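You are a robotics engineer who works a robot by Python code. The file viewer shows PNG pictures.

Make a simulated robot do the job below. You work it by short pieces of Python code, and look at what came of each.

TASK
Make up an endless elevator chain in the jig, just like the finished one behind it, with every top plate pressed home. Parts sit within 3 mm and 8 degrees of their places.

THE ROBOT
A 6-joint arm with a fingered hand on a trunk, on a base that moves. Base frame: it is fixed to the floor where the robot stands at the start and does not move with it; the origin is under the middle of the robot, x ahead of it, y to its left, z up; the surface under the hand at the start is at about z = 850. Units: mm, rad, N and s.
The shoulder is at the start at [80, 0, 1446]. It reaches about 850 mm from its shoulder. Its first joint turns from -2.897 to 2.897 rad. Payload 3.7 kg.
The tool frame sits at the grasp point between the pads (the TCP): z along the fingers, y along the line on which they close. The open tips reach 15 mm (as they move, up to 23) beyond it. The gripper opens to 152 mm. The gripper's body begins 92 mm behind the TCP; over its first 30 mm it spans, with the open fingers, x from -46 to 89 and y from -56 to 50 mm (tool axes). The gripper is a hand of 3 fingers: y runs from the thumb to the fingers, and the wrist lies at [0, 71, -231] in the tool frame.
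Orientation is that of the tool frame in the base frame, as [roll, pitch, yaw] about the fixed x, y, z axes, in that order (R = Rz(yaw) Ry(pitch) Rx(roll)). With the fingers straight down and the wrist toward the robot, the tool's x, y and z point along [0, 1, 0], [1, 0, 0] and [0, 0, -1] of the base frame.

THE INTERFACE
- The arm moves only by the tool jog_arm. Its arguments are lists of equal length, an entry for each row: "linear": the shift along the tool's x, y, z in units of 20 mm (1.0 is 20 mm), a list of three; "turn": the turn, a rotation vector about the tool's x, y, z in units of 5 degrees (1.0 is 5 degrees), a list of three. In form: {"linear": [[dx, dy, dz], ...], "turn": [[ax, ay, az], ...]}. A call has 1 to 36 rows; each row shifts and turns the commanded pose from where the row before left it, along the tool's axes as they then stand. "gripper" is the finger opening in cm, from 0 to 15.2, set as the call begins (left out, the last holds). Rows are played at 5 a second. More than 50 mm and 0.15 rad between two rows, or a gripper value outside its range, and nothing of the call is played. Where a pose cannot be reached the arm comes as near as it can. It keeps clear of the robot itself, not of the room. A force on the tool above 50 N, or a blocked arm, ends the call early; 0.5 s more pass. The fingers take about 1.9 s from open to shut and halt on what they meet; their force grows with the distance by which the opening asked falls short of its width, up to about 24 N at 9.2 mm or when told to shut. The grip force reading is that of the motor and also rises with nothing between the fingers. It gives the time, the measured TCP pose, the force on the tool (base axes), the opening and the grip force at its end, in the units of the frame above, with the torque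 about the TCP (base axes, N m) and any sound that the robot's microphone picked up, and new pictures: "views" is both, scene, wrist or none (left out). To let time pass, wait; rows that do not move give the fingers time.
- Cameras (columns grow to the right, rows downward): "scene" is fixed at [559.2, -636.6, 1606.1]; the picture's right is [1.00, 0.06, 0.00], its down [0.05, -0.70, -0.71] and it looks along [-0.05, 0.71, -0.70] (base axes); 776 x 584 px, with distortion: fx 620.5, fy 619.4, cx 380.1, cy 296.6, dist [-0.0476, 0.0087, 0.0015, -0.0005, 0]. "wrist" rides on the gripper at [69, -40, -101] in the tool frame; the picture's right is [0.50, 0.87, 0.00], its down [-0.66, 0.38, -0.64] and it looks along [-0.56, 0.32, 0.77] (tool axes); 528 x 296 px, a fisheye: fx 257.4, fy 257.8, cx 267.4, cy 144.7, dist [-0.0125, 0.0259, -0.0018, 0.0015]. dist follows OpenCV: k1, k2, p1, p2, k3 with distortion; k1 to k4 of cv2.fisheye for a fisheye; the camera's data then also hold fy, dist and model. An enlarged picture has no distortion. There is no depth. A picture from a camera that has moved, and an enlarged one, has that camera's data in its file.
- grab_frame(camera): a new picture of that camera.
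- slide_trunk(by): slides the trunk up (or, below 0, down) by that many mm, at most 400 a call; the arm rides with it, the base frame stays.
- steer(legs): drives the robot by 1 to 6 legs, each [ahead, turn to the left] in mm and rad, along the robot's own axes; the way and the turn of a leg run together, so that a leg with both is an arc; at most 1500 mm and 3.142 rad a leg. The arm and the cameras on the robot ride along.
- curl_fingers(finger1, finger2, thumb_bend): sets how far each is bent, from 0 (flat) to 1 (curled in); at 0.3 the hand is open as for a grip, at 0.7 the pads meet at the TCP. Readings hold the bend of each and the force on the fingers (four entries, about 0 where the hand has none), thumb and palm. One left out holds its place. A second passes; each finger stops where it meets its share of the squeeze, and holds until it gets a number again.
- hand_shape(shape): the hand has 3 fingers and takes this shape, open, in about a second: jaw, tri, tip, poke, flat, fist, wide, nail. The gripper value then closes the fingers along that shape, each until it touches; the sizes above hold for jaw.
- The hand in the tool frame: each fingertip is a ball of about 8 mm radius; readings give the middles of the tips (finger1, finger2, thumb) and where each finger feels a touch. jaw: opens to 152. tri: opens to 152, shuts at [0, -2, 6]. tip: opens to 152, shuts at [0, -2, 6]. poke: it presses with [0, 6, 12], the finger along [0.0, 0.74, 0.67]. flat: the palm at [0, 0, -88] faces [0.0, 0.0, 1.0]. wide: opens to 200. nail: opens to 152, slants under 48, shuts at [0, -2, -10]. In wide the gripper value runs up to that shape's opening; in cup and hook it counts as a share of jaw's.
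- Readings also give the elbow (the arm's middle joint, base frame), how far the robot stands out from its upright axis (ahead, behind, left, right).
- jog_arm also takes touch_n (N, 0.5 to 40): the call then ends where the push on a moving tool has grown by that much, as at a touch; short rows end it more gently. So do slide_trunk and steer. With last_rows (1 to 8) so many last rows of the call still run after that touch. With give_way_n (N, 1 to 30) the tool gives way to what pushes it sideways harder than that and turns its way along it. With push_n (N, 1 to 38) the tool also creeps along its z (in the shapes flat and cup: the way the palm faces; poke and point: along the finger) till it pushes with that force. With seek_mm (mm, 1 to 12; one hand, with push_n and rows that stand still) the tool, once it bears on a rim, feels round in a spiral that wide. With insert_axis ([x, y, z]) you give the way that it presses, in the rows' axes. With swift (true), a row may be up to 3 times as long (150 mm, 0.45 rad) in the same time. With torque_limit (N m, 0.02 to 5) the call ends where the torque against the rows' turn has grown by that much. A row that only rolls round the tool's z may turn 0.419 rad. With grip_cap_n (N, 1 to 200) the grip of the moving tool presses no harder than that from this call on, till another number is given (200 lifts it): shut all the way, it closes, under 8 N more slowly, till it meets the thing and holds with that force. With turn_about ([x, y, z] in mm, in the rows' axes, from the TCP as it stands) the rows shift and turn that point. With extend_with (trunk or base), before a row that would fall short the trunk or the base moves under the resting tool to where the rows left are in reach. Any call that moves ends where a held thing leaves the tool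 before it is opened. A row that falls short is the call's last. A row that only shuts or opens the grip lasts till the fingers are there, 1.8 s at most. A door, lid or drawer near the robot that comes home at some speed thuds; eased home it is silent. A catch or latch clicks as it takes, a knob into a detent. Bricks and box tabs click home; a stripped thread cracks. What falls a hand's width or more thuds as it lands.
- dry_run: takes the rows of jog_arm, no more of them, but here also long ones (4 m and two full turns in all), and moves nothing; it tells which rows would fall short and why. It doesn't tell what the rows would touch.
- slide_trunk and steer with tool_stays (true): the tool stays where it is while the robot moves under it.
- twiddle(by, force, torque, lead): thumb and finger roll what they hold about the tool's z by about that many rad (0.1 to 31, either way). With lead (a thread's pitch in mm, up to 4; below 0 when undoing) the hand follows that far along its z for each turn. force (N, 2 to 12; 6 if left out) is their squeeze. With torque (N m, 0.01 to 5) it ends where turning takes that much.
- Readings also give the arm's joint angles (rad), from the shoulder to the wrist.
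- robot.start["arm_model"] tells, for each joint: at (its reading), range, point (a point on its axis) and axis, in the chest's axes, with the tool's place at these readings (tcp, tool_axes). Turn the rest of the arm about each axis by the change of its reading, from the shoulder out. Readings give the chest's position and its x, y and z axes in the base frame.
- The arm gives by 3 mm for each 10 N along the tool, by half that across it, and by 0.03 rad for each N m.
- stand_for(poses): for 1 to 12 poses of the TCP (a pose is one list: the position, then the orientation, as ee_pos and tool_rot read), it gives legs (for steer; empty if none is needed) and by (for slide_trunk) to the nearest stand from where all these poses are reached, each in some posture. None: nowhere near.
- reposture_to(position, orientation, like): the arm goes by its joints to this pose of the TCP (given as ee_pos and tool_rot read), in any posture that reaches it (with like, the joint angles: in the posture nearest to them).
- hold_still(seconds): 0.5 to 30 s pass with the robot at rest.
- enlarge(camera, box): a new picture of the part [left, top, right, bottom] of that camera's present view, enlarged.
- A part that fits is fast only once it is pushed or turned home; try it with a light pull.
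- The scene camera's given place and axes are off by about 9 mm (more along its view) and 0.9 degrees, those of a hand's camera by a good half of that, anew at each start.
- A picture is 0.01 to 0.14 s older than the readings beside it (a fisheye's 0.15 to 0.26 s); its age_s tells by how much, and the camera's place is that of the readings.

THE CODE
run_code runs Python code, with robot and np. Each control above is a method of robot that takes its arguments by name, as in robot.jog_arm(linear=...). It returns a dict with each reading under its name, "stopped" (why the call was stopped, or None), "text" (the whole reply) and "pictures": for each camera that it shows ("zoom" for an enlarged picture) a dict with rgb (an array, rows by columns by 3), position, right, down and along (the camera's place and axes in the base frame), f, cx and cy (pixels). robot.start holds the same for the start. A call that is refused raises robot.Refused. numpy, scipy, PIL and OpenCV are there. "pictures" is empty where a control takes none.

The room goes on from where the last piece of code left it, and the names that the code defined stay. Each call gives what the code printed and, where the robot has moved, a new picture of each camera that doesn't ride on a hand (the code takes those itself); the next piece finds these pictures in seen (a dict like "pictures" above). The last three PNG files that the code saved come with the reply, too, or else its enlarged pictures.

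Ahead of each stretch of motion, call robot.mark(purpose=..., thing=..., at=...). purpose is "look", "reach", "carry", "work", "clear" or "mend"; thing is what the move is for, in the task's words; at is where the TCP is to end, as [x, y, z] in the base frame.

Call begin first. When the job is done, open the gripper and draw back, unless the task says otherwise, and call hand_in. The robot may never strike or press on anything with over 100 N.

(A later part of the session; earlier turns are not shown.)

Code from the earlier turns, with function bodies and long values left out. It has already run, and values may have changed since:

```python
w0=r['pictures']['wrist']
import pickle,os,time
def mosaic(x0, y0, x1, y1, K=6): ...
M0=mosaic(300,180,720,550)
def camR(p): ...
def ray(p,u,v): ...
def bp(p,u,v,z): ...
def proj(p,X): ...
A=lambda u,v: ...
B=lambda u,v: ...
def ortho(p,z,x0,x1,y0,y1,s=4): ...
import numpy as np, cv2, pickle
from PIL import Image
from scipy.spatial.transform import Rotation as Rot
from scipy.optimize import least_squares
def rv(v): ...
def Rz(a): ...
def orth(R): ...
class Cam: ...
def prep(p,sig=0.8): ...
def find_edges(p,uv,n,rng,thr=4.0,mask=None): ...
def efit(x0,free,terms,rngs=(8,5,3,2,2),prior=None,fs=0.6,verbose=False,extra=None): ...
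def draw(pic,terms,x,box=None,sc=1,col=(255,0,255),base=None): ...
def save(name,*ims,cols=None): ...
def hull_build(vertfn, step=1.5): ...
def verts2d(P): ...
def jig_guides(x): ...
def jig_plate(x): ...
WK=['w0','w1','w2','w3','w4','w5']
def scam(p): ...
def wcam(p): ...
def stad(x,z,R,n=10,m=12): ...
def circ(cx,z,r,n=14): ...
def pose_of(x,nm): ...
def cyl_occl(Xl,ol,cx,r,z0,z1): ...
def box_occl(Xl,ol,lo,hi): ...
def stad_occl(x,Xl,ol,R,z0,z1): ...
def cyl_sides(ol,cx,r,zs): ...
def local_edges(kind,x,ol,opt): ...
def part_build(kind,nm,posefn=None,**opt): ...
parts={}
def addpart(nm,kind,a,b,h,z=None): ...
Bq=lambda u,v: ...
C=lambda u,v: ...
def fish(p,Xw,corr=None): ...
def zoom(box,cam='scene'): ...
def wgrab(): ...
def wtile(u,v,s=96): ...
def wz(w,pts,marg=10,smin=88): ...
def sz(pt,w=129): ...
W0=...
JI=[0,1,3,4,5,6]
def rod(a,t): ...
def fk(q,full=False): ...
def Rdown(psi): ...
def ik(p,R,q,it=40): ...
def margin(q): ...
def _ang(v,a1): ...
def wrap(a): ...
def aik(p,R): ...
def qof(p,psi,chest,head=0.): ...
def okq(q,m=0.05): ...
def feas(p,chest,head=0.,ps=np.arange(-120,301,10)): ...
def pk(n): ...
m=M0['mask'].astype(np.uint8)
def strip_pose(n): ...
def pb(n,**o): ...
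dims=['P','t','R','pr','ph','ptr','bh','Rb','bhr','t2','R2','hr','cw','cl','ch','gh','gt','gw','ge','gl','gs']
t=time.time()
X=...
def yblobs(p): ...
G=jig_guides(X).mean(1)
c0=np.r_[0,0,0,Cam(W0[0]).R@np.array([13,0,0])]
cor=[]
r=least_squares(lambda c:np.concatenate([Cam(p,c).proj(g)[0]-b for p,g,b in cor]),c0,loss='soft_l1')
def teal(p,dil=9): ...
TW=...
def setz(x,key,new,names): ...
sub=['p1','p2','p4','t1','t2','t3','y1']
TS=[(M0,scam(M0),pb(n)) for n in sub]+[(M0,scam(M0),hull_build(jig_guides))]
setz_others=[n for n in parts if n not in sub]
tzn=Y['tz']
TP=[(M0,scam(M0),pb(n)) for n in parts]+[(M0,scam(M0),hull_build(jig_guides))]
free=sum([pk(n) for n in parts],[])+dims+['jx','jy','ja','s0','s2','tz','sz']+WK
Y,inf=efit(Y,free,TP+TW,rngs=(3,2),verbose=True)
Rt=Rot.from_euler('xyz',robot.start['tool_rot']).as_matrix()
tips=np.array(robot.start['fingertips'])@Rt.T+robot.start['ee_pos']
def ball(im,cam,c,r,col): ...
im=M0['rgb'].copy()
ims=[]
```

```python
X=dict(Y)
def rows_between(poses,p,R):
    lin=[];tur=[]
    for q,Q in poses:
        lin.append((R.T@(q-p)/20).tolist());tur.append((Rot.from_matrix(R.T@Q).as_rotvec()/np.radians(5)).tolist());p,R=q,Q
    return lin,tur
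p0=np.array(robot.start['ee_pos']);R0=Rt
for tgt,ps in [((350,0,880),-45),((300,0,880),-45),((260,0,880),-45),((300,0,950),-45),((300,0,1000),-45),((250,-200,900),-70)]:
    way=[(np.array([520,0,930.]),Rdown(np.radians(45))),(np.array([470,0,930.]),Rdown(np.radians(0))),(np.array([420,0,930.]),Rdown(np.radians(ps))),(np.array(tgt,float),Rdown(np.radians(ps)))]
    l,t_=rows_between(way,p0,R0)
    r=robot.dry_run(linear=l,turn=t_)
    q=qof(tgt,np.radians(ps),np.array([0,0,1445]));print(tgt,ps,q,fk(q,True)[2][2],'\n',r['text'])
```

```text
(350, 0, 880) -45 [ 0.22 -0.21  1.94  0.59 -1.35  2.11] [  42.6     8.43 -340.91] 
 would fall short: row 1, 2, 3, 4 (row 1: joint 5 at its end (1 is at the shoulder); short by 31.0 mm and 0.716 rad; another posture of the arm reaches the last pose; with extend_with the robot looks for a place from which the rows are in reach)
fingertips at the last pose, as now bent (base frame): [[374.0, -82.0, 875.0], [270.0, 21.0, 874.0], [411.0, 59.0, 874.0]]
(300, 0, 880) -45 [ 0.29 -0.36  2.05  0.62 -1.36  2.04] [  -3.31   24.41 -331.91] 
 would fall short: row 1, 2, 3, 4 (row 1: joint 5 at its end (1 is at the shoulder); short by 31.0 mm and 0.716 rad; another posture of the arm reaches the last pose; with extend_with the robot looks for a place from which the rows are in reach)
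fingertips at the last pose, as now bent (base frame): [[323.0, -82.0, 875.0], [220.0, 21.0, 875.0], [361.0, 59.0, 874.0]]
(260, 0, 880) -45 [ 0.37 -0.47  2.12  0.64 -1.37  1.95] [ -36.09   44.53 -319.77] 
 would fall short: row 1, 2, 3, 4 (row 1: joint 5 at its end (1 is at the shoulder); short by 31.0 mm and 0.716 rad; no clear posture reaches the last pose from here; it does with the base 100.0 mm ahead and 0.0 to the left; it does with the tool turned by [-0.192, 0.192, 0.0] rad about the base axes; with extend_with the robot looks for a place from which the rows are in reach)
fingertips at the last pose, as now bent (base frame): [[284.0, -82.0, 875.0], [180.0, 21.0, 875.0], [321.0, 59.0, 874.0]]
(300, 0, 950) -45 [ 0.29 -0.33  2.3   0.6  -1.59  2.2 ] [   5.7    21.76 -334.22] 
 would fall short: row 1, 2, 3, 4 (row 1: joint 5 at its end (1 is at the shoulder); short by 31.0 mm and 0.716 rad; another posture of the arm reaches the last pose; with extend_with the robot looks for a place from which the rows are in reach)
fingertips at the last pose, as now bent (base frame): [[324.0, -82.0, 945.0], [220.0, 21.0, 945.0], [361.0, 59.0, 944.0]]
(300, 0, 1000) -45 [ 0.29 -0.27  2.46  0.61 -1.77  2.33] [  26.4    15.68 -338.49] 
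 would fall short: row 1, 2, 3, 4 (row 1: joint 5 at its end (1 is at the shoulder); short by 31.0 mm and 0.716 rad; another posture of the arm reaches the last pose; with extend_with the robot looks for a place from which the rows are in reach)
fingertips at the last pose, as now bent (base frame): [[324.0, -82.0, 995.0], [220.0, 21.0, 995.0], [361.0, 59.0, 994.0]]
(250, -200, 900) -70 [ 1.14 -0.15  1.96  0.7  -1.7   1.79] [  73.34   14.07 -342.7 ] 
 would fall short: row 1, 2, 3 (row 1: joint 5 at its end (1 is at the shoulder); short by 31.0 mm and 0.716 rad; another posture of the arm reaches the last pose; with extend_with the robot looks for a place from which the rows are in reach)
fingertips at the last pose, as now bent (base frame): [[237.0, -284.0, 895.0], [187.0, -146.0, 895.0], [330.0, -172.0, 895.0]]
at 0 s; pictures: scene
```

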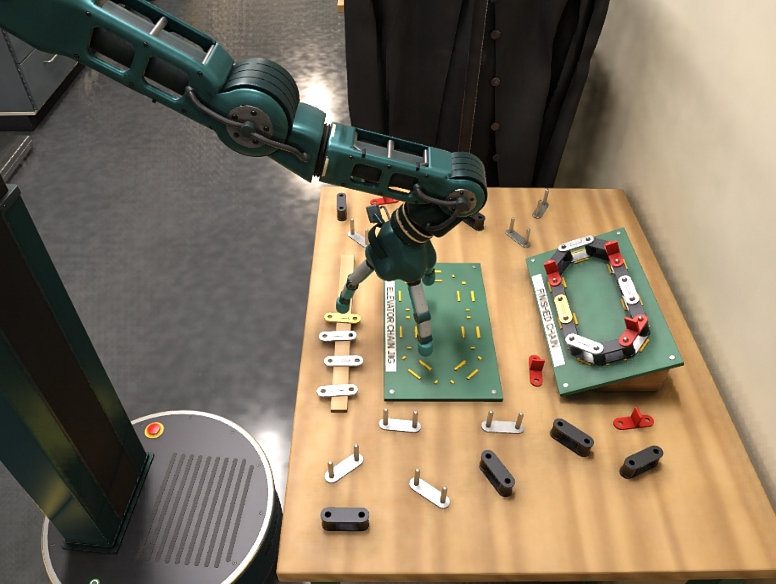

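```python
def okq(q,m=0.05): return q is not None and margin(q).min()>m and q[2]>0.45 and abs(q[4])>0.2 and fk(q,True)[2][2][0]>5
def frange(p,chest,head=0.):
    s=[a for a in range(-170,70,3) if okq(qof(p,np.radians(a),chest,head)) and qof(p,np.radians(a),chest,head)[5]>0]
    return '%4d..%4d'%(min(s),max(s)) if s else '    -     '
V=verts2d(42)@Rz(X['ja'])[:2,:2].T+[600.3,61.4]
pts={n:(X[n+'x']-11,X[n+'y']) for n in parts};pts['b6']=(660,345);pts['r3']=(495,400)
for k in range(7): pts['K%d'%k]=tuple((V[2*k]+V[2*k+1])/2)
cfg=[(110,0,1445),(110,0,1400),(120,0,1370),(170,0,1400),(230,0,1400),(230,0,1350),(230,40,1310)]
print(' '*18,*['%-22s'%str(c) for c in cfg])
for n,p in pts.items():
    z0=865 if n[0] in 'ty' else 885
    print('%3s %4d %4d  '%(n,*p),*[frange([*p,z0],np.array(c))+'/'+frange([*p,945],np.array(c))+' ' for c in cfg])
```

```text
(110, 0, 1445)         (110, 0, 1400)         (120, 0, 1370)         (170, 0, 1400)         (230, 0, 1400)         (230, 0, 1350)         (230, 40, 1310)       
 p1  545 -135   -101..   1/-101.. -20  -101.. -14/ -98.. -32  -101.. -26/ -98.. -41  -104.. -26/-104.. -41  -110.. -35/-110.. -53  -110.. -50/-107.. -71  -113.. -68/-110.. -98 
 p2  692 -128    -95.. -29/ -95..  -2   -95..  -8/ -92..  16   -95..  13/ -92..  -5   -95..  13/ -95.. -11   -98..  -8/ -98.. -26   -98.. -23/ -95.. -41  -101.. -38/ -98.. -56 
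 p3  473 -209   -116.. -20/-116.. -38  -116.. -35/-116.. -50  -116.. -44/-113.. -62  -122.. -47/-122.. -62  -134.. -59/-131.. -74  -131.. -71/-128.. -92  -134.. -86/-131..-119 
 p4  589 -237   -113..   1/-110..  -8  -110..   1/-110.. -26  -110.. -20/-110.. -38  -116.. -23/-113.. -41  -119.. -38/-119.. -53  -119.. -50/-116.. -68  -122.. -62/-119.. -83 
 p5  449  275    -35..  67/ -32..  49   -32..  52/ -32..  37   -32..  43/ -29..  28   -26..  55/ -23..  37   -17..  61/ -14..  43   -17..  46/ -14..  28   -17..  28/    -      
 p6  752  302       -     /    -           -     /    -           -     / -53.. -29   -50.. -23/ -50..   4   -47..  25/ -44..  49   -44..  46/ -44..  55   -47..  43/ -47..  25 
 p7  806  398       -     /    -           -     /    -           -     /    -           -     /    -           -     /    -           -     / -41.. -20   -44..  -5/ -44..  10 
 b1  483 -287   -125.. -14/-125.. -38  -125.. -32/-122.. -50  -125.. -44/-122.. -62  -131.. -47/-128.. -62  -140.. -59/-137.. -74  -137.. -74/-134.. -92  -140.. -83/-137..-104 
 b2  677 -209   -104.. -50/-104.. -20  -104.. -26/-101..  -2  -104..  -8/-101..  -5  -107..  22/-104.. -17  -110.. -17/-107.. -35  -107.. -32/-107.. -47  -113.. -41/-110.. -59 
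 b3  785 -146       -     /    -           -     / -95.. -68   -95.. -71/ -95.. -47   -95.. -41/ -95.. -17   -98..   7/ -95..   1   -95..   7/ -95.. -17  -101.. -11/ -98.. -29 
 b4  875 -179       -     /    -           -     /    -           -     /    -           -     /    -       -101.. -80/ -98.. -50   -98.. -53/ -98.. -35  -101.. -56/-101.. -41 
 b5  405  361    -23..  67/ -20..  67   -20..  67/ -20..  55   -20..  64/ -17..  46   -14..  67/ -11..  58    -5..  67/  -2..  64    -2..  67/  -2..  49    -5..  49/   1..  22 
 r1  751  -20    -86.. -59/ -83.. -26   -83.. -32/ -83..  -8   -83.. -11/ -80..  10   -83..  19/ -80..  16   -83..  16/ -80..  -2   -80..   1/ -80.. -17   -86.. -17/ -83.. -32 
 r2  884 -107       -     /    -           -     /    -           -     /    -           -     /    -        -92.. -62/ -92.. -35   -92.. -38/ -89.. -20   -95.. -38/ -92.. -23 
 y1  441   59    -68..  25/ -68..   4   -68..  13/ -65.. -11   -59..   4/ -65.. -20    -2..  13/ -20..  -8      -     /    -           -     /    -           -     /    -      
 t1  438   19    -59..  16/ -71..  -8   -59..   4/ -74.. -20   -53..  -5/ -59.. -29    -8..   1/ -26.. -20      -     /    -           -     /    -           -     /    -      
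 t2  453  -31    -89..   7/ -86.. -17   -89..  -8/ -86.. -29   -86.. -17/ -86.. -41   -41.. -14/ -59.. -35      -     /    -           -     /    -           -     /    -      
 t3  450  -88   -101..  -5/ -98.. -29  -101.. -20/ -98.. -41  -101.. -29/ -98.. -53   -77.. -26/ -95.. -50   -71.. -38/ -65.. -62   -77.. -53/    -        -83.. -74/    -      
 b6  660  345       -     / -44..  -5   -44.. -14/ -44..  13   -44..  10/ -41..  28   -41..  31/ -38..  55   -35..  67/ -35..  58   -35..  64/ -32..  43   -38..  37/ -35..  22 
 r3  495  400    -29..  49/ -26..  67   -29..  67/ -26..  67   -26..  67/ -23..  58   -20..  67/ -20..  64   -14..  67/ -14..  64   -14..  67/ -11..  52   -14..  46/ -11..  28 
 K0  545  120    -62..  37/ -62..  19   -62..  25/ -59..   7   -59..  13/ -59..  -2   -59..  19/ -56..   4   -53..  22/ -53..   4   -53..   7/ -47.. -14   -59.. -14/    -      
 K1  551   36    -74..  22/ -74..   4   -74..  10/ -71..  -8   -74..   1/ -71.. -17   -74..   4/ -71.. -14   -53..   1/ -71.. -14   -71.. -14/ -38.. -32   -68.. -35/    -      
 K2  571  -39    -86..  16/ -86..  -5   -86..   1/ -83.. -17   -86.. -11/ -83.. -26   -86..  -8/ -86.. -26   -89.. -14/ -89.. -32   -89.. -29/ -80.. -50   -95.. -50/    -      
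 K3  642  -34    -86..  37/ -83..  13   -83..  19/ -83..  -2   -83..   4/ -83.. -14   -86..   4/ -83.. -14   -86..  -5/ -83.. -23   -83.. -20/ -83.. -38   -89.. -38/ -86.. -62 
 K4  652   43    -74..  37/ -74..  28   -74..  37/ -74..  10   -74..  16/ -71..   1   -74..  16/ -71..  -2   -71..   7/ -71..  -8   -71..  -5/ -68.. -23   -77.. -23/ -74.. -50 
 K5  646  127    -65..  37/ -65..  43   -65..  67/ -62..  22   -62..  31/ -62..  13   -62..  31/ -59..  13   -59..  22/ -56..   7   -59..  10/ -56..  -8   -62..  -8/ -59.. -35 
 K6  592  174    -56..  67/ -56..  37   -56..  43/ -56..  22   -56..  31/ -53..  13   -53..  34/ -50..  16   -47..  31/ -47..  16   -47..  19/ -44..  -2   -53..  -2/ -47.. -32
at 0 s; pictures: none, as the robot has not moved
```

```python
for n in ['p1','p3','p4','p5','K0','K1','K2','K6']:
    print(n,frange([*pts[n],885],np.array([0,0,1445])),frange([*pts[n],945],np.array([0,0,1445])))
src6=r'''
from scipy.spatial.transform import Slerp
LOG=[]
def upd(r):
    global ST
    ST=r;LOG.append({k:v for k,v in r.items() if k not in('pictures','text')});return r
def curp(): return np.array(ST['ee_pos'],float)
def curR(): return Rot.from_euler('xyz',ST['tool_rot']).as_matrix()
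def curpsi(): R=curR();return np.arctan2(R[1,0],R[0,0])
def show(r=None):
    r=r or ST
    print('t%.1f'%r['clock'],'pos',r['ee_pos'],'rot',np.degrees(r['tool_rot']).round(2),'F',r['contact_force'],'M',r['moment'],'w',r['grip_width'],'gf',r['grasp_force'],'ff',r['finger forces'],'stop',r['stopped'])
def rows_between(poses,p,R):
    lin=[];tur=[]
    for q,Q in poses:
        lin.append((R.T@(q-p)/20).tolist());tur.append((Rot.from_matrix(R.T@Q).as_rotvec()/np.radians(5)).tolist());p,R=q,Q
    return lin,tur
def timed(P,Rs,vmax=36,wmax=0.12,acc=14,v0=0,v1=0,vz=None):
    # dense path -> poses, one for each row, with smooth start and stop
    ds=np.linalg.norm(np.diff(P,axis=0),axis=1);dw=(Rs[1:]*Rs[:-1].inv()).magnitude()
    d=np.maximum(np.maximum(ds,dw*vmax/wmax),1e-6);s=np.r_[0,np.cumsum(d)]
    v=np.full(len(s),float(vmax))
    if vz is not None: v=np.minimum(v,vz(P))
    v[0]=min(v[0],max(v0,0.5));v[-1]=min(v[-1],max(v1,0.5))
    for i in range(1,len(s)): v[i]=min(v[i],np.sqrt(v[i-1]**2+2*acc*d[i-1]))
    for i in range(len(s)-2,-1,-1): v[i]=min(v[i],np.sqrt(v[i+1]**2+2*acc*d[i]))
    t=np.r_[0,np.cumsum(2*d/(v[1:]+v[:-1]))];n=max(1,int(np.ceil(t[-1]-0.15)))
    tt=np.linspace(0,t[-1],n+1)[1:];tt[-1]=t[-1]
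    Q=np.c_[[np.interp(tt,t,P[:,k]) for k in range(3)]].T;Rr=Slerp(t,Rs)(np.minimum(tt,t[-1])).as_matrix()
    return list(zip(Q,Rr))
def dense(W,rad=25):
    W=[np.array(w,float) for w in W];out=[W[0]]
    for i in range(1,len(W)-1):
        a,b,c=W[i-1],W[i],W[i+1];la=np.linalg.norm(b-a);lc=np.linalg.norm(c-b)
        r=rad[i-1] if hasattr(rad,'__len__') else rad
        ra,rc=(r if hasattr(r,'__len__') else (r,r))
        s=b+(a-b)/la*min(ra,la*(0.5 if i>1 else 1));e=b+(c-b)/lc*min(rc,lc*(0.5 if i<len(W)-2 else 1))
        out+=[s]+[(1-t)**2*s+2*t*(1-t)*b+t*t*e for t in np.linspace(0,1,12)[1:]]
    out.append(W[-1]);out=np.array(out)
    s=np.r_[0,np.cumsum(np.linalg.norm(np.diff(out,axis=0),axis=1)+1e-9)]
    ss=np.linspace(0,s[-1],max(20,int(s[-1])))
    return np.c_[[np.interp(ss,s,out[:,k]) for k in range(3)]].T
def plan(W,R1=None,rad=25,p0=None,R0=None,**kw):
    p0=curp() if p0 is None else p0;R0=curR() if R0 is None else R0;R1=R0 if R1 is None else R1
    P=dense([p0]+list(W),rad)
    h=np.r_[0,np.cumsum(np.linalg.norm(np.diff(P[:,:2],axis=0),axis=1))]
    f=h/h[-1] if h[-1]>20 else np.linspace(0,1,len(P))
    f=np.clip(0.5*f+0.5*f*f*(3-2*f),0,1)
    return timed(P,Slerp([0,1],Rot.from_matrix([R0,R1]))(f),**kw)
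def chest():
    a=np.array(ST['chest axes']);return np.array(ST['chest position']),np.arctan2(a[0][1],a[0][0])
def check(poses,ch=None):
    c,h=ch or chest();qs=[aik(Rz(-h)@(p-c),Rz(-h)@R) for p,R in poses]
    if any(q is None for q in qs): return 'OUT OF REACH at %s'%[i for i,q in enumerate(qs) if q is None]
    qs=np.array(qs);el=min(fk(q,True)[2][2][0] for q in qs)
    return 'rows %d margins %s elbow x %.0f maxdq %.2f'%(len(qs),np.min([margin(q) for q in qs],0).round(2),el,np.abs(np.diff(qs,axis=0)).max() if len(qs)>1 else 0)
def run(poses,p0=None,R0=None,still=0,**kw):
    l,t=rows_between(poses,curp() if p0 is None else p0,curR() if R0 is None else R0)
    l+=[[0,0,0]]*still;t+=[[0,0,0]]*still
    r=upd(robot.jog_arm(linear=l,turn=t,**kw));show(r);return r
def dry(poses):
    l,t=rows_between(poses,curp(),curR());return robot.dry_run(linear=l,turn=t)['text']
'''
open('mot.py','w').write(src6);exec(src6)
upd(robot.start)
def pinxy(n,s): return np.array([X[n+'x'],X[n+'y']])+s*X['P']/2*np.array([np.cos(X[n+'a']),np.sin(X[n+'a'])])
g=np.r_[pinxy('p1',-1)+[-11,0],925]
q1=qof(g,np.radians(-42),np.array([0,0,1445]));q0=aik(curp()-[0,0,1445],curR());print(g,q0,q1)
q0=np.array(ST['joint angles'])[JI]
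ss=np.linspace(0,1,100)
for s in np.linspace(0,1,11):
    q=q0+(q1-q0)*s;t,R=fk(q);t=t+[0,0,1445];tp=np.array(robot.start['fingertips'])@R.T+t
    print(t,np.degrees(Rot.from_matrix(R).as_euler('xyz')).round(0),tp[:,2].min().round(0))
```

```text
p1  -98..  -5  -95..  31
p3 -110..  25 -107.. -14
p4 -107.. -80 -107.. -47
p5  -44..  67  -44..  58
K0  -65..  31  -65..  49
K1  -77..  28  -74..  31
K2  -86..   1  -83..  34
K6  -62.. -17  -62..  13
[ 524.82 -135.24  925.  ] [-0.05  0.85  0.49  0.04 -2.04  0.06] [ 0.44  0.44  1.29  0.66 -1.5   1.89]
[536.87  27.43 922.26] [-180.    0.   90.] 916.0
[552.01   2.97 914.97] [175.   2.  78.] 902.0
[562.28 -22.13 910.25] [171.   3.  65.] 891.0
[567.59 -46.75 907.49] [167.   3.  51.] 884.0
[568.25 -69.77 906.19] [165.   1.  38.] 879.0
[564.94 -90.17 906.02] [164.  -0.  24.] 878.0
[ 558.58 -107.14  906.85] [165.  -2.  11.] 880.0
[ 550.31 -120.16  908.75] [167.  -3.  -3.] 885.0
[ 541.26 -129.03  912.07] [171.  -4. -16.] 893.0
[ 532.5  -133.91  917.3 ] [175.  -3. -29.] 905.0
[ 524.87 -135.26  925.08] [180.   0. -42.] 918.0
at 0 s; pictures: none, as the robot has not moved
```

```python
ss=np.linspace(0,1,200)
FK=[fk(q0+(q1-q0)*s+np.array([0,0.085*np.sin(np.pi*s)**0.8,0,0,0,0])) for s in ss]
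P=np.array([f[0] for f in FK])+[0,0,1445];P+=np.outer(1-ss,curp()-P[0])
Rs=Rot.from_matrix([f[1] for f in FK])
poses=timed(P,Rs,vmax=36,wmax=0.135)
print(check(poses));print(np.array([p for p,R in poses])[::3])
txt=dry(poses);print(txt)
if 'would fall short: none' in txt or 'row' not in txt.split('\n')[0]:
    robot.mark(purpose='reach',thing='pin link',at=g.tolist())
    r=run(poses,gripper=3.0);print(r['text'])
```

```text
rows 21 margins [ 2.42  1.31  0.45  2.2  -0.02  1.11] elbow x 239 maxdq 0.10
[[ 540.26   25.65  924.13]
 [ 579.     -8.09  934.27]
 [ 604.4   -51.63  944.5 ]
 [ 608.75  -91.91  949.79]
 [ 594.94 -122.42  947.69]
 [ 568.43 -138.55  939.56]
 [ 535.77 -138.61  929.32]]
every row is in reach
fingertips at the last pose, as now bent (base frame): [[553.0, -216.0, 920.0], [444.0, -118.0, 920.0], [583.0, -74.0, 919.0]]
at 0 s; pictures: scene
```

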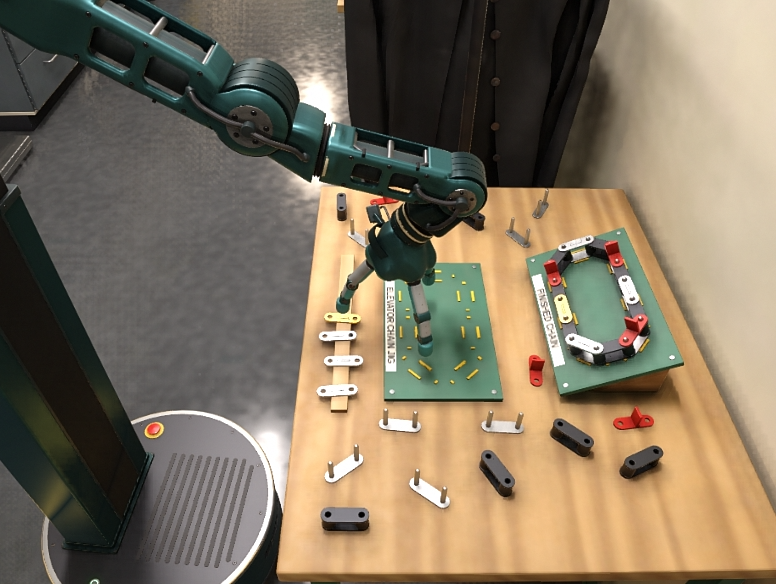

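```python
robot.mark(purpose='reach',thing='pin link',at=g.tolist())
r=run(poses,gripper=2.4);print(r['text'])
w1=wgrab();save('a.png',cv2.resize(w1['rgb'],None,fx=3,fy=3,interpolation=cv2.INTER_CUBIC))
s1=sz(np.r_[g[:2]+[11,0],900],200);save('b.png',s1['rgb'])
```

```text
t4.6 pos [525.1, -136.6, 925.3] rot [-179.91    0.11  -42.11] F [0.1, -0.8, 0.0] M [-0.01, -0.01, -0.02] w 23.2 gf 0.0 ff [0.0, 0.0, 0.0, 0.1, 0.0, 0.0] stop None
clock: 4.6
ee_pos: [525.1, -136.6, 925.3]
tool_rot: [-3.14, 0.002, -0.735]
contact_force: [0.1, -0.8, 0.0]
moment: [-0.01, -0.01, -0.02]
grip_width: 23.2
grasp_force: 0.0
shape: jaw
bend: [0.64, 0.64, 0.64]
finger forces: [0.0, 0.0, 0.0, 0.1, 0.0, 0.0]
fingertips: [[16.6, 9.8, 6.6], [-17.1, 9.9, 5.8], [0.1, -19.9, 6.0]]
joint angles: [0.445, 0.44, 0.0, 1.281, 0.667, -1.503, 1.89]
elbow: [239.6, -76.2, 1151.7]
joints allow a turn about the tool's z of: [0.873, -1.745]
trunk travel left (down, up): [-806.0, 34.0]
robot x, y, heading: [1.8, 0.5, -0.002]
stands out: [634.0, 268.0, 304.0, 304.0]
chest position: [0.3, 0.2, 1445.1]
chest axes: [[1.0, 0.0, -0.0001], [0.0, 1.0, 0.0002], [0.0001, -0.0002, 1.0]]
at 5 s; pictures: scene, a.png, b.png
```

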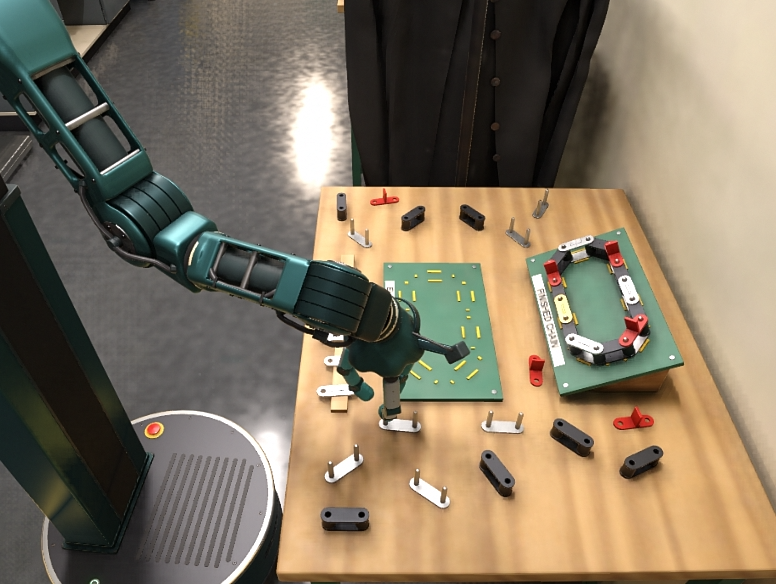

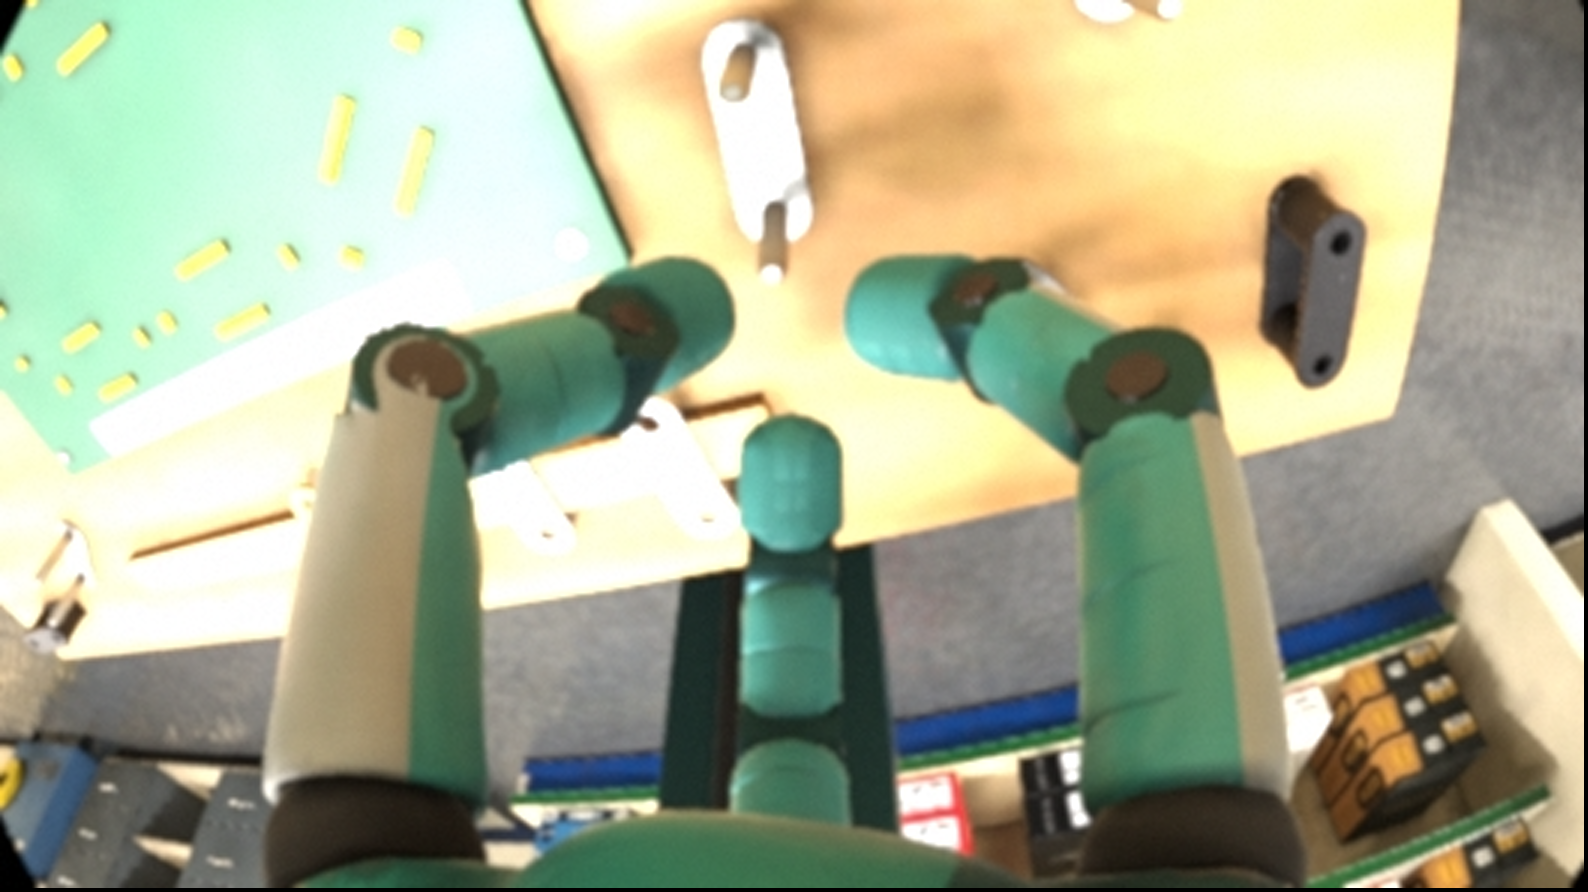

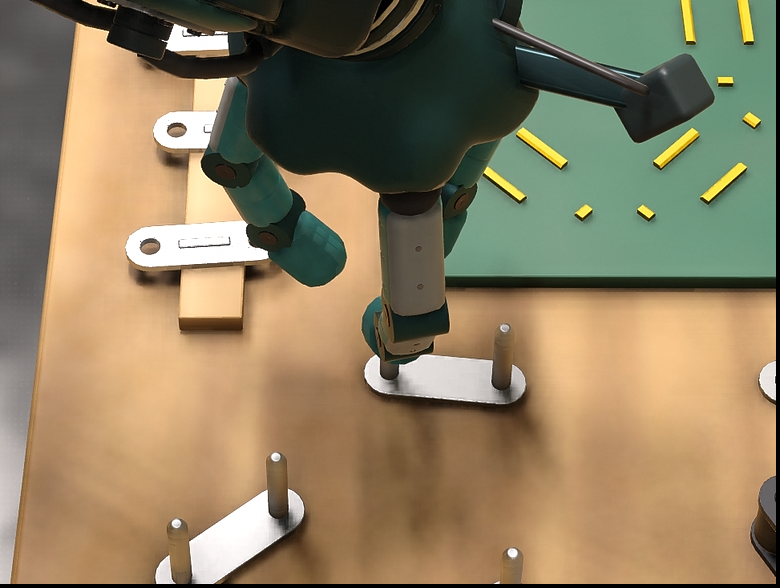

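```python
M1=mosaic(322,180,570,300);pickle.dump(M1,open('M1.pkl','wb'))
Image.fromarray(M1['rgb']).save('a.png')
src7=r'''
# W: frame of the scene measurements; B: base frame.  B = s*Rw@(W-C0)+C0+t
C0=np.array([600.,60,856])
CAL=np.zeros(13)  # handeye rot(mrad) 3, pos 3, world rot(mrad) 3, t 3, scale(1e-3)
CAL[9]=-11;CAL[3]=2
STOPS=[]
def w2b(P,c=None):
    c=CAL if c is None else c
    return (1+c[12]*1e-3)*(np.array(P,float)-C0)@rv(c[6:9]*1e-3).T+C0+c[9:12]
def b2w(P,c=None):
    c=CAL if c is None else c
    return ((np.array(P,float)-C0-c[9:12])/(1+c[12]*1e-3))@rv(c[6:9]*1e-3)+C0
def nom(p): return p.get('nom') or {k:p[k] for k in('position','right','down','along')}
def toW(p,c=None):
    c=CAL if c is None else c
    n=nom(p);cam=Cam({**p,**n},c[:6]);R=cam.R@rv(c[6:9]*1e-3);q=dict(p);q['nom']=n
    q.update(position=b2w(cam.o,c),right=R[0],down=R[1],along=R[2]);return q
def wgrab(): return toW(robot.grab_frame(camera='wrist')['pictures']['wrist'])
def wz(w,pts,marg=10,smin=88):
    uv=fish(w,pts);lo=uv.min(0);hi=uv.max(0);c=(lo+hi)/2
    p=toW(wtile(c[0],c[1],int(min(290,max(smin,(hi-lo).max()+2*marg)))));p['mask']=teal(p);p['k']=1.5
    return p
def wt(u,v,s=96):
    p=toW(wtile(u,v,s));p['mask']=teal(p);p['k']=1.5;return p
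def corners(n,x=None):
    x=x or X;R,t=(strip_pose(n)(x) if parts[n]=='top' and n+'z' not in x else pose_of(x,n));h={'pin':38,'blk':26,'red':27,'top':3}[parts[n]]
    return np.array([(a*31,b*10,z) for a in(-1,1) for b in(-1,1) for z in(0,h)])@R.T+t
def addstop(p,x,note='',wgt=1.):
    cam=wcam(p)(x);STOPS.append(dict(nom={**nom(p),'f':1,'cx':0,'cy':0},R=cam.R,o=cam.o,note=note,w=wgt,st={k:ST[k] for k in('ee_pos','tool_rot','joint angles','chest position','clock')}))
EXTRA=[]
def stopres(s,c):
    q=toW(s['nom'],c);cam=Cam(q)
    # residual at a point 130 mm ahead of the lens, and rotation
    return np.r_[(cam.o+130*cam.R[2])-(s['o']+130*s['R'][2]),1e3*Rot.from_matrix(cam.R.T@s['R']).as_rotvec()]
def calib(verbose=True):
    global CAL
    def res(c):
        out=[c[:3]/8,c[3:6]/4,c[6:8]/1.5,[c[8]/15,(w2b([600,60,X['tz']],c)[2]-850)/3,(c[12]-3)/10]]
        for s in STOPS: out.append(stopres(s,c)/np.r_[[0.5]*3,[2.5]*3]*s['w'])
        for e in EXTRA: out.append(e(c))
        return np.concatenate(out)
    r=least_squares(res,CAL,x_scale='jac');CAL=r.x
    if verbose:
        print('CAL',CAL);print(' sd',np.sqrt(np.diag(np.linalg.inv(r.jac.T@r.jac))))
        for s in STOPS[-verbose if verbose is not True else 0:]: print('  ',stopres(s,CAL),s['note'])
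'''
open('cal.py','w').write(src7);exec(src7)
_st=ST;ST=robot.start;addstop(W0[0],X,'start');ST=_st
for k in WK: X[k]=0.
for n in ('t1','t2','t3','y1'): X[n+'z']=X['sz']
calib()
w1=wgrab()
W1=[wz(w1,corners('p1')),wz(w1,corners('b1')),wt(125,45),wt(75,95),wt(30,30)]
TW=[(W1[0],wcam(W1[0]),pb('p1')),(W1[1],wcam(W1[1]),pb('b1'))]+[(p,wcam(p),hull_build(jig_guides)) for p in W1[2:]]
save('b.png',*[draw(p,TW,X) for p in W1],cols=3)
```

```text
CAL [  0.11  -0.57  -3.85  -0.01   2.92  -3.47  -0.07   0.03   9.05 -11.46  -2.42  -0.31  -2.16]
 sd [2.74 5.02 5.7  4.   3.51 3.28 1.48 1.48 7.32 4.15 4.12 2.47 9.4 ]
   [ 0.    0.   -0.07 -0.26  0.18  0.25] start
at 5 s; pictures: a.png, b.png
```

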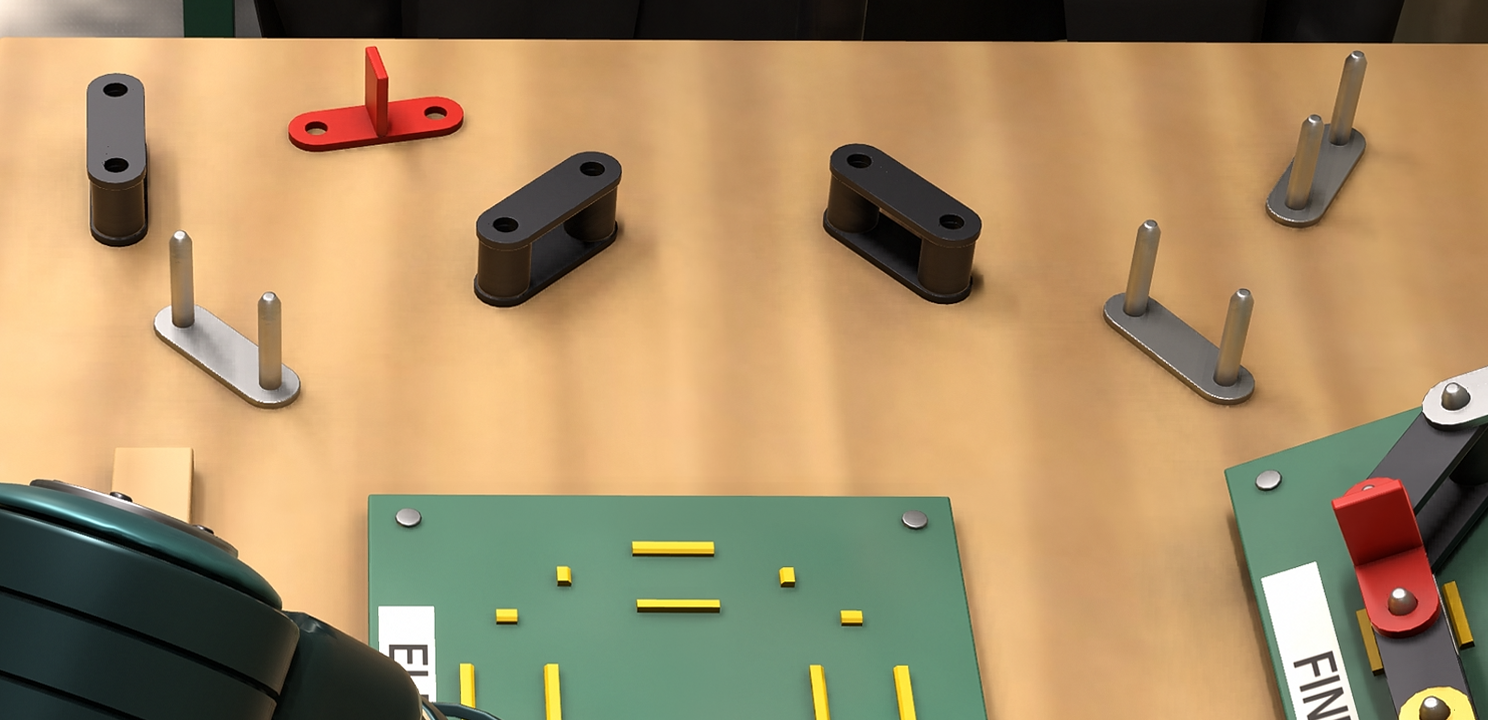

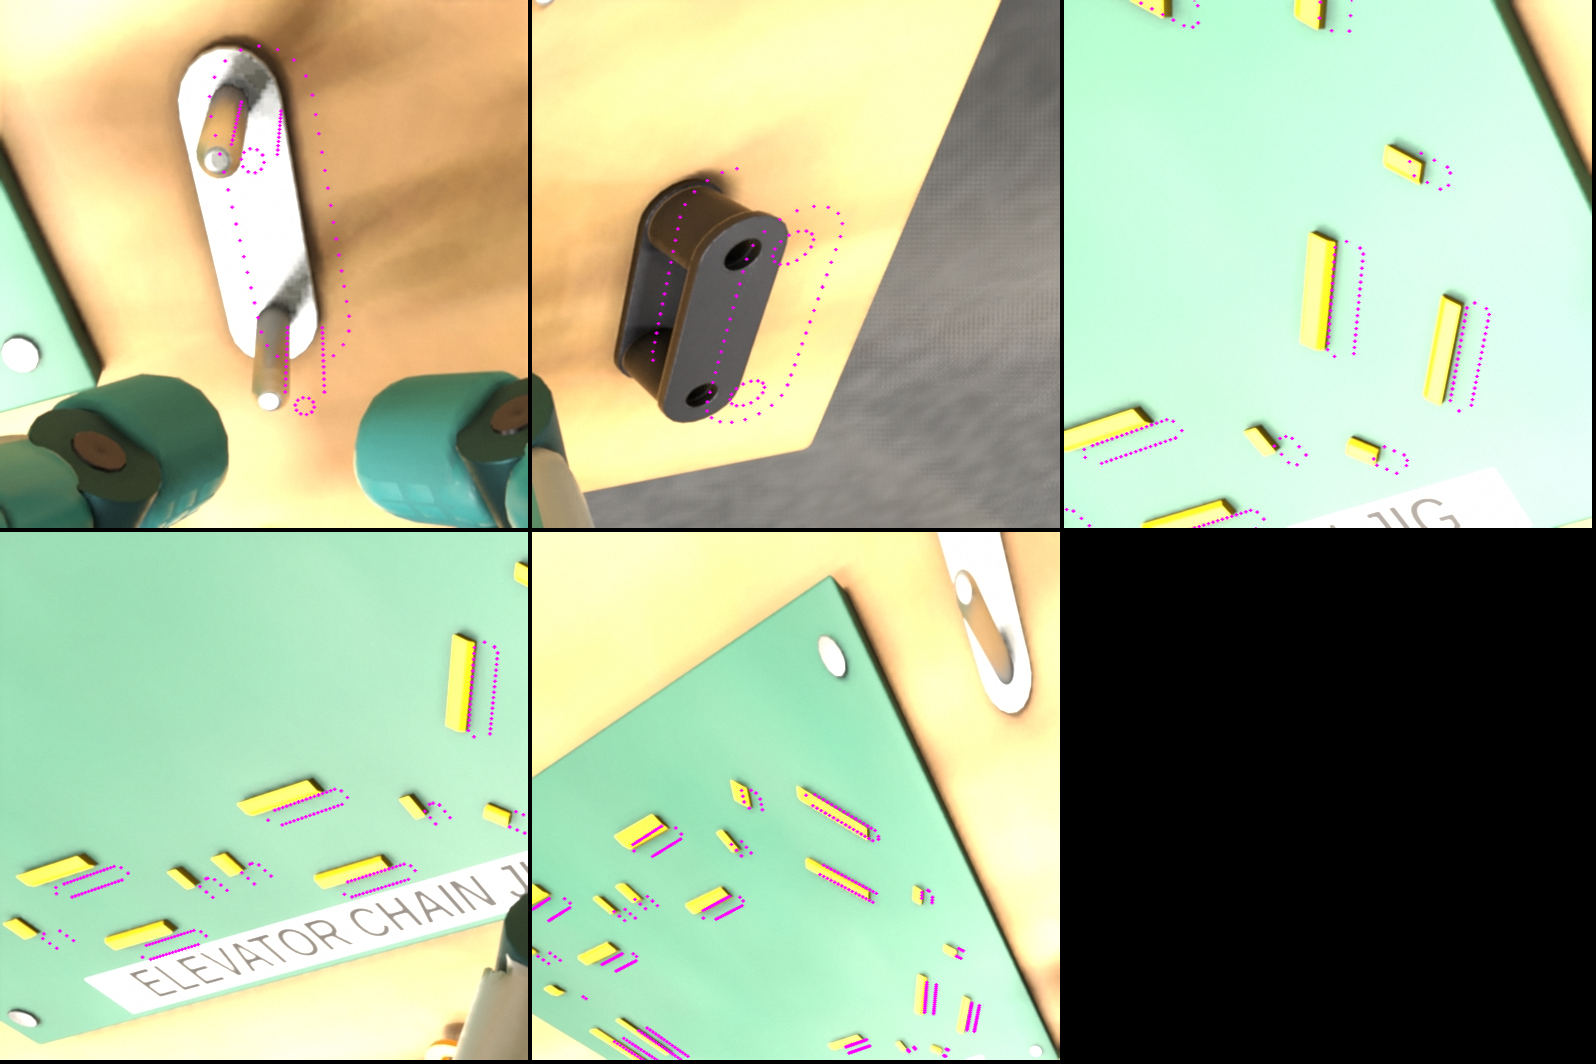

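```python
src8=r'''
import itertools
def grads(p,sig):
    key='g%.1f'%sig
    if key not in p:
        im=cv2.GaussianBlur(p['rgb'].astype(np.float32),(0,0),sig)
        p[key]=(cv2.Sobel(im,cv2.CV_32F,1,0)/8,cv2.Sobel(im,cv2.CV_32F,0,1)/8)
    return p[key]
def coarse(x,grid,terms,sig=2.0):
    B=[]
    for p,cf,b in terms:
        f=b(x,cf(x))
        if f is not None: B.append((p,cf,f))
    best=(-1,None);keys=list(grid)
    for d in itertools.product(*grid.values()):
        y=dict(x)
        for k,v in zip(keys,d): y[k]=x[k]+v
        s=0
        for p,cf,f in B:
            cam=cf(y);A1,A2=f(y)
            if len(A1)==0: continue
            uv=cam.proj(A1);t=cam.proj(A2)-uv;t/=np.linalg.norm(t,axis=1)[:,None]+1e-12
            gx,gy=grads(p,sig);H,W=gx.shape[:2]
            ok=(uv[:,0]>2)&(uv[:,0]<W-3)&(uv[:,1]>2)&(uv[:,1]<H-3)
            i=np.round(uv[ok]).astype(int);t=t[ok]
            g=np.linalg.norm(-gx[i[:,1],i[:,0]]*t[:,1:2]+gy[i[:,1],i[:,0]]*t[:,:1],axis=1)
            if p.get('mask') is not None: g=g*~p['mask'][i[:,1],i[:,0]]
            s+=np.sqrt(g).sum()
        if s>best[0]: best=(s,y,d)
    return best[1]
def rep(inf): print('  fit n',inf['n'],'inl %.2f med %.2f'%(inf['inl'],inf['med']),[round(float(np.median(np.abs(r))),2) if len(r) else None for r in inf['rs']])
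def pnp(terms,rng=3,note='',add=True,x=None):
    x=dict(x or X)
    for k in WK: x[k]=0.
    if rng: x=coarse(x,{'w3':np.arange(-rng,rng+.1,0.75),'w4':np.arange(-rng,rng+.1,0.75)},terms,2.5)
    pr={k:(x[k],20 if k in WK[:3] else 5) for k in WK}
    x,inf=efit(x,WK,terms,rngs=(6,4,3,2),prior=pr);rep(inf);print('  pnp',np.array([x[k] for k in WK]),'sd',np.array([inf['sd'][k] for k in WK]))
    if add: addstop(terms[0][0],x,note)
    return x
'''
open('vis4.py','w').write(src8);exec(src8)
Y=pnp(TW[:4],rng=9,note='above p1')
calib()
save('b.png',*[draw(p,TW,Y) for p in W1],cols=3)
def addpart(nm,kind,a,b,h,pic):
    c=scam(pic)(X);zz=X['tz']+h
    p,q=c.bp(*a,zz),c.bp(*b,zz);mm=(p+q)/2
    X[nm+'x'],X[nm+'y']=mm[:2];X[nm+'a']=np.arctan2(q[1]-p[1],q[0]-p[0]);parts[nm]=kind
addpart('b6','blk',(858,160),(951,222),26,M1);addpart('b7','blk',(505,225),(592,169),26,M1);addpart('r3','red',(316,128),(436,112),3,M1)
for n in ['b6','b7','r3','p5','b5','p6','p7']:
    X,inf=efit(X,pk(n),[(M1,scam(M1),pb(n))],rngs=(4,3,2));print(n,w2b([X[n+'x'],X[n+'y'],X['tz']]),np.degrees(X[n+'a']).round(1),round(inf['med'],2))
```

```text
fit n 543 inl 0.91 med 0.33 [0.45, 0.54, 0.34, 0.27]
  pnp [ -3.72 -19.32   7.34   3.37   1.91  -2.62] sd [1.05 0.24 0.19 0.06 0.19 0.07]
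CAL [-2.82 -5.64 -4.53  2.19  2.88 -4.16  3.17 -0.67  2.86 -9.35 -0.29 -0.61 -4.87]
 sd [1.78 4.59 5.37 1.19 1.66 2.43 1.14 1.18 6.95 1.23 1.27 2.46 8.85]
   [-0.01 -0.01  1.12  1.18 -1.41  9.19] start
   [ 0.01  0.01 -1.2   2.54  0.17 -9.13] above p1
b6 [664.91 344.3  848.12] -46.6 0.2
b7 [550.65 332.38 848.01] 49.6 0.13
r3 [490.46 400.75 848.18] 16.5 0.2
p5 [451.51 274.   847.75] -43.2 0.2
b5 [407.34 358.75 847.99] 96.7 0.15
p6 [752.54 301.49 848.04] -51.7 0.15
p7 [806.68 397.29 848.38] 63.9 0.21
at 5 s; pictures: b.png
```

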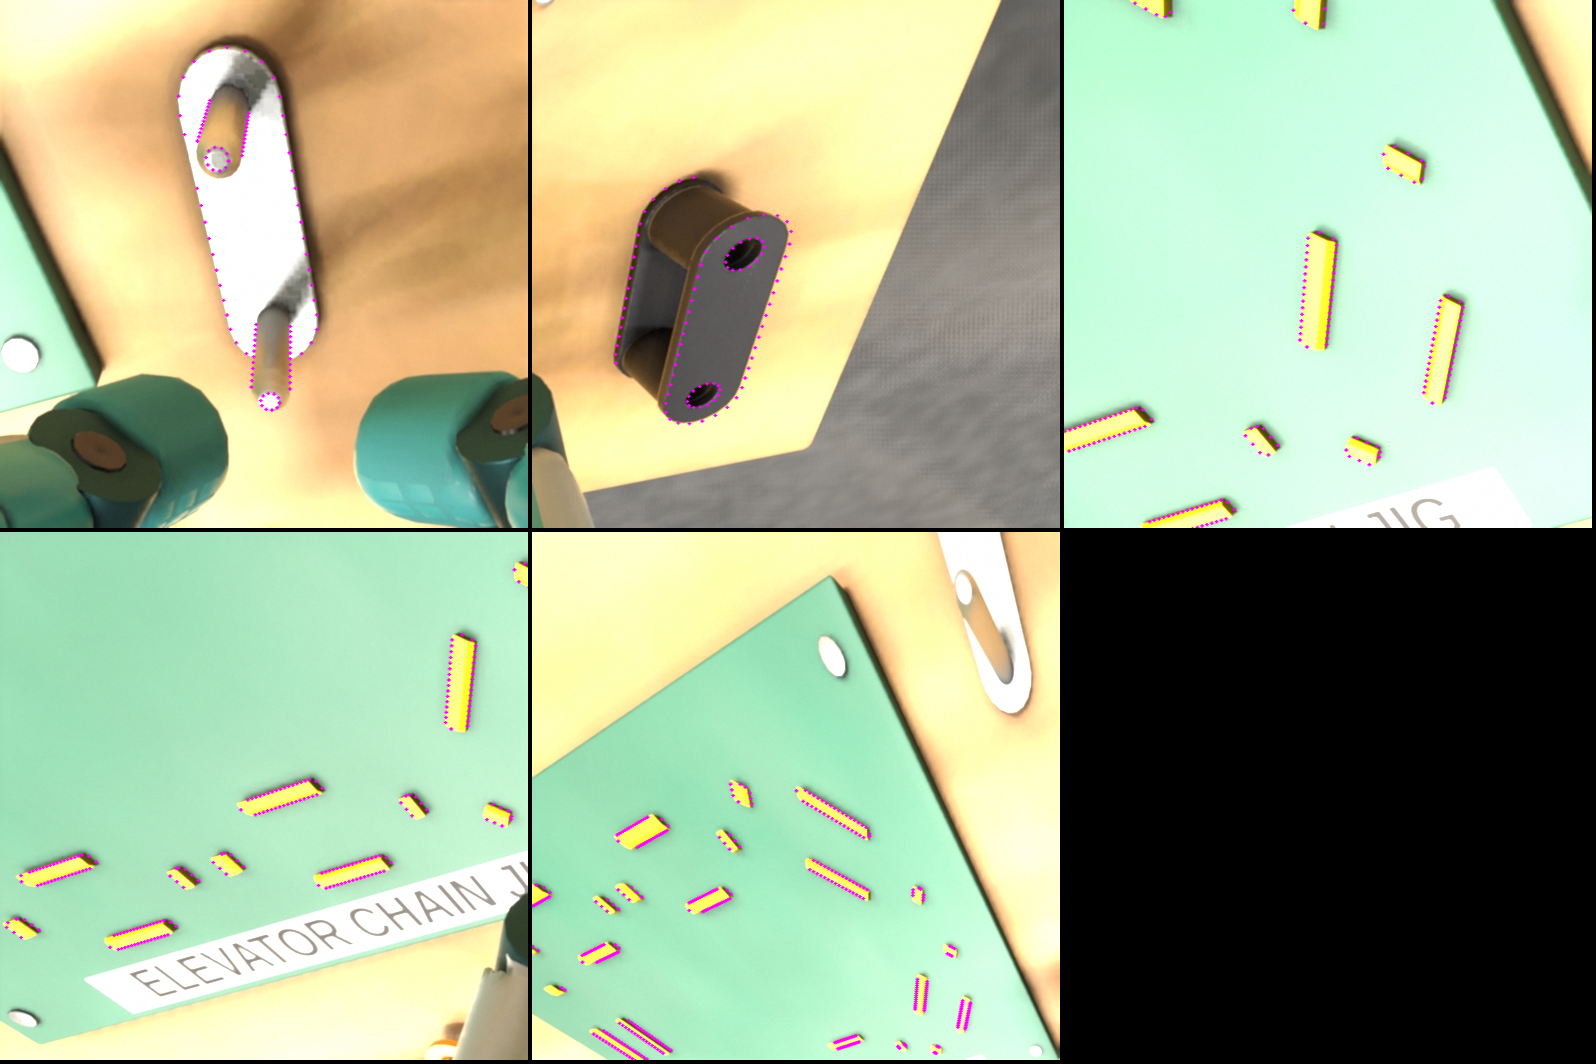

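```python
# nominal mount from the readings
def mount(st,n):
    Rt=Rot.from_euler('xyz',st['tool_rot']).as_matrix();c=Cam({**n,'f':1,'cx':0,'cy':0})
    return c.R@Rt,Rt.T@(c.o-np.array(st['ee_pos']))
ms=[mount(s['st'],s['nom']) for s in STOPS]
for m in ms: print(np.array2string(m[0],precision=4).replace('\n',''),m[1])
MR=orth(np.mean([m[0] for m in ms],0));MO=np.mean([m[1] for m in ms],0)
def handeye(c=None):
    c=CAL if c is None else c
    return rv(c[:3]*1e-3)@MR,MO+MR.T@c[3:6]
def toolW(cam):
    R,o=handeye();Rt=cam.R.T@R
    return cam.o-Rt@o/(1+CAL[12]*1e-3),Rt
cam=wcam(W1[0])(Y);tp,tR=toolW(cam)
print('tool in W',tp,np.degrees(Rot.from_matrix(tR).as_euler('xyz')),' pin',pinxy('p1',-1),X['tz'])
p=wt(264,130,150);c2=wcam(p)(Y);im=p['rgb'].copy()
tips=np.array(ST['fingertips'])@tR.T+tp
for c in tips: ball(im,c2,c,8,(255,0,255))
for z in range(-20,70,4):
    u,v=c2.proj(tp+tR[:,2]*z)[0];cv2.circle(im,(int(round(u)),int(round(v))),1,(255,0,0),-1)
s1=sz(tp,129);i2=s1['rgb'].copy()
for c in tips: ball(i2,scam(s1)(X),c,8,(255,0,255))
save('a.png',cv2.resize(im,None,fx=1.6,fy=1.6,interpolation=cv2.INTER_CUBIC),i2)
```

```text
[[ 0.4999  0.8661  0.0022] [-0.6616  0.3836 -0.6444] [-0.5589  0.3207  0.7647]] [  68.41  -40.13 -102.26]
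[[ 0.5003  0.8659  0.0001] [-0.6625  0.3829 -0.6438] [-0.5575  0.322   0.7652]] [  70.31  -39.37 -100.68]
tool in W [ 534.04 -137.91  927.3 ] [179.79  -0.13 -41.74]  pin [ 535.82 -135.24] 847.7423539267718
at 5 s; pictures: a.png
```

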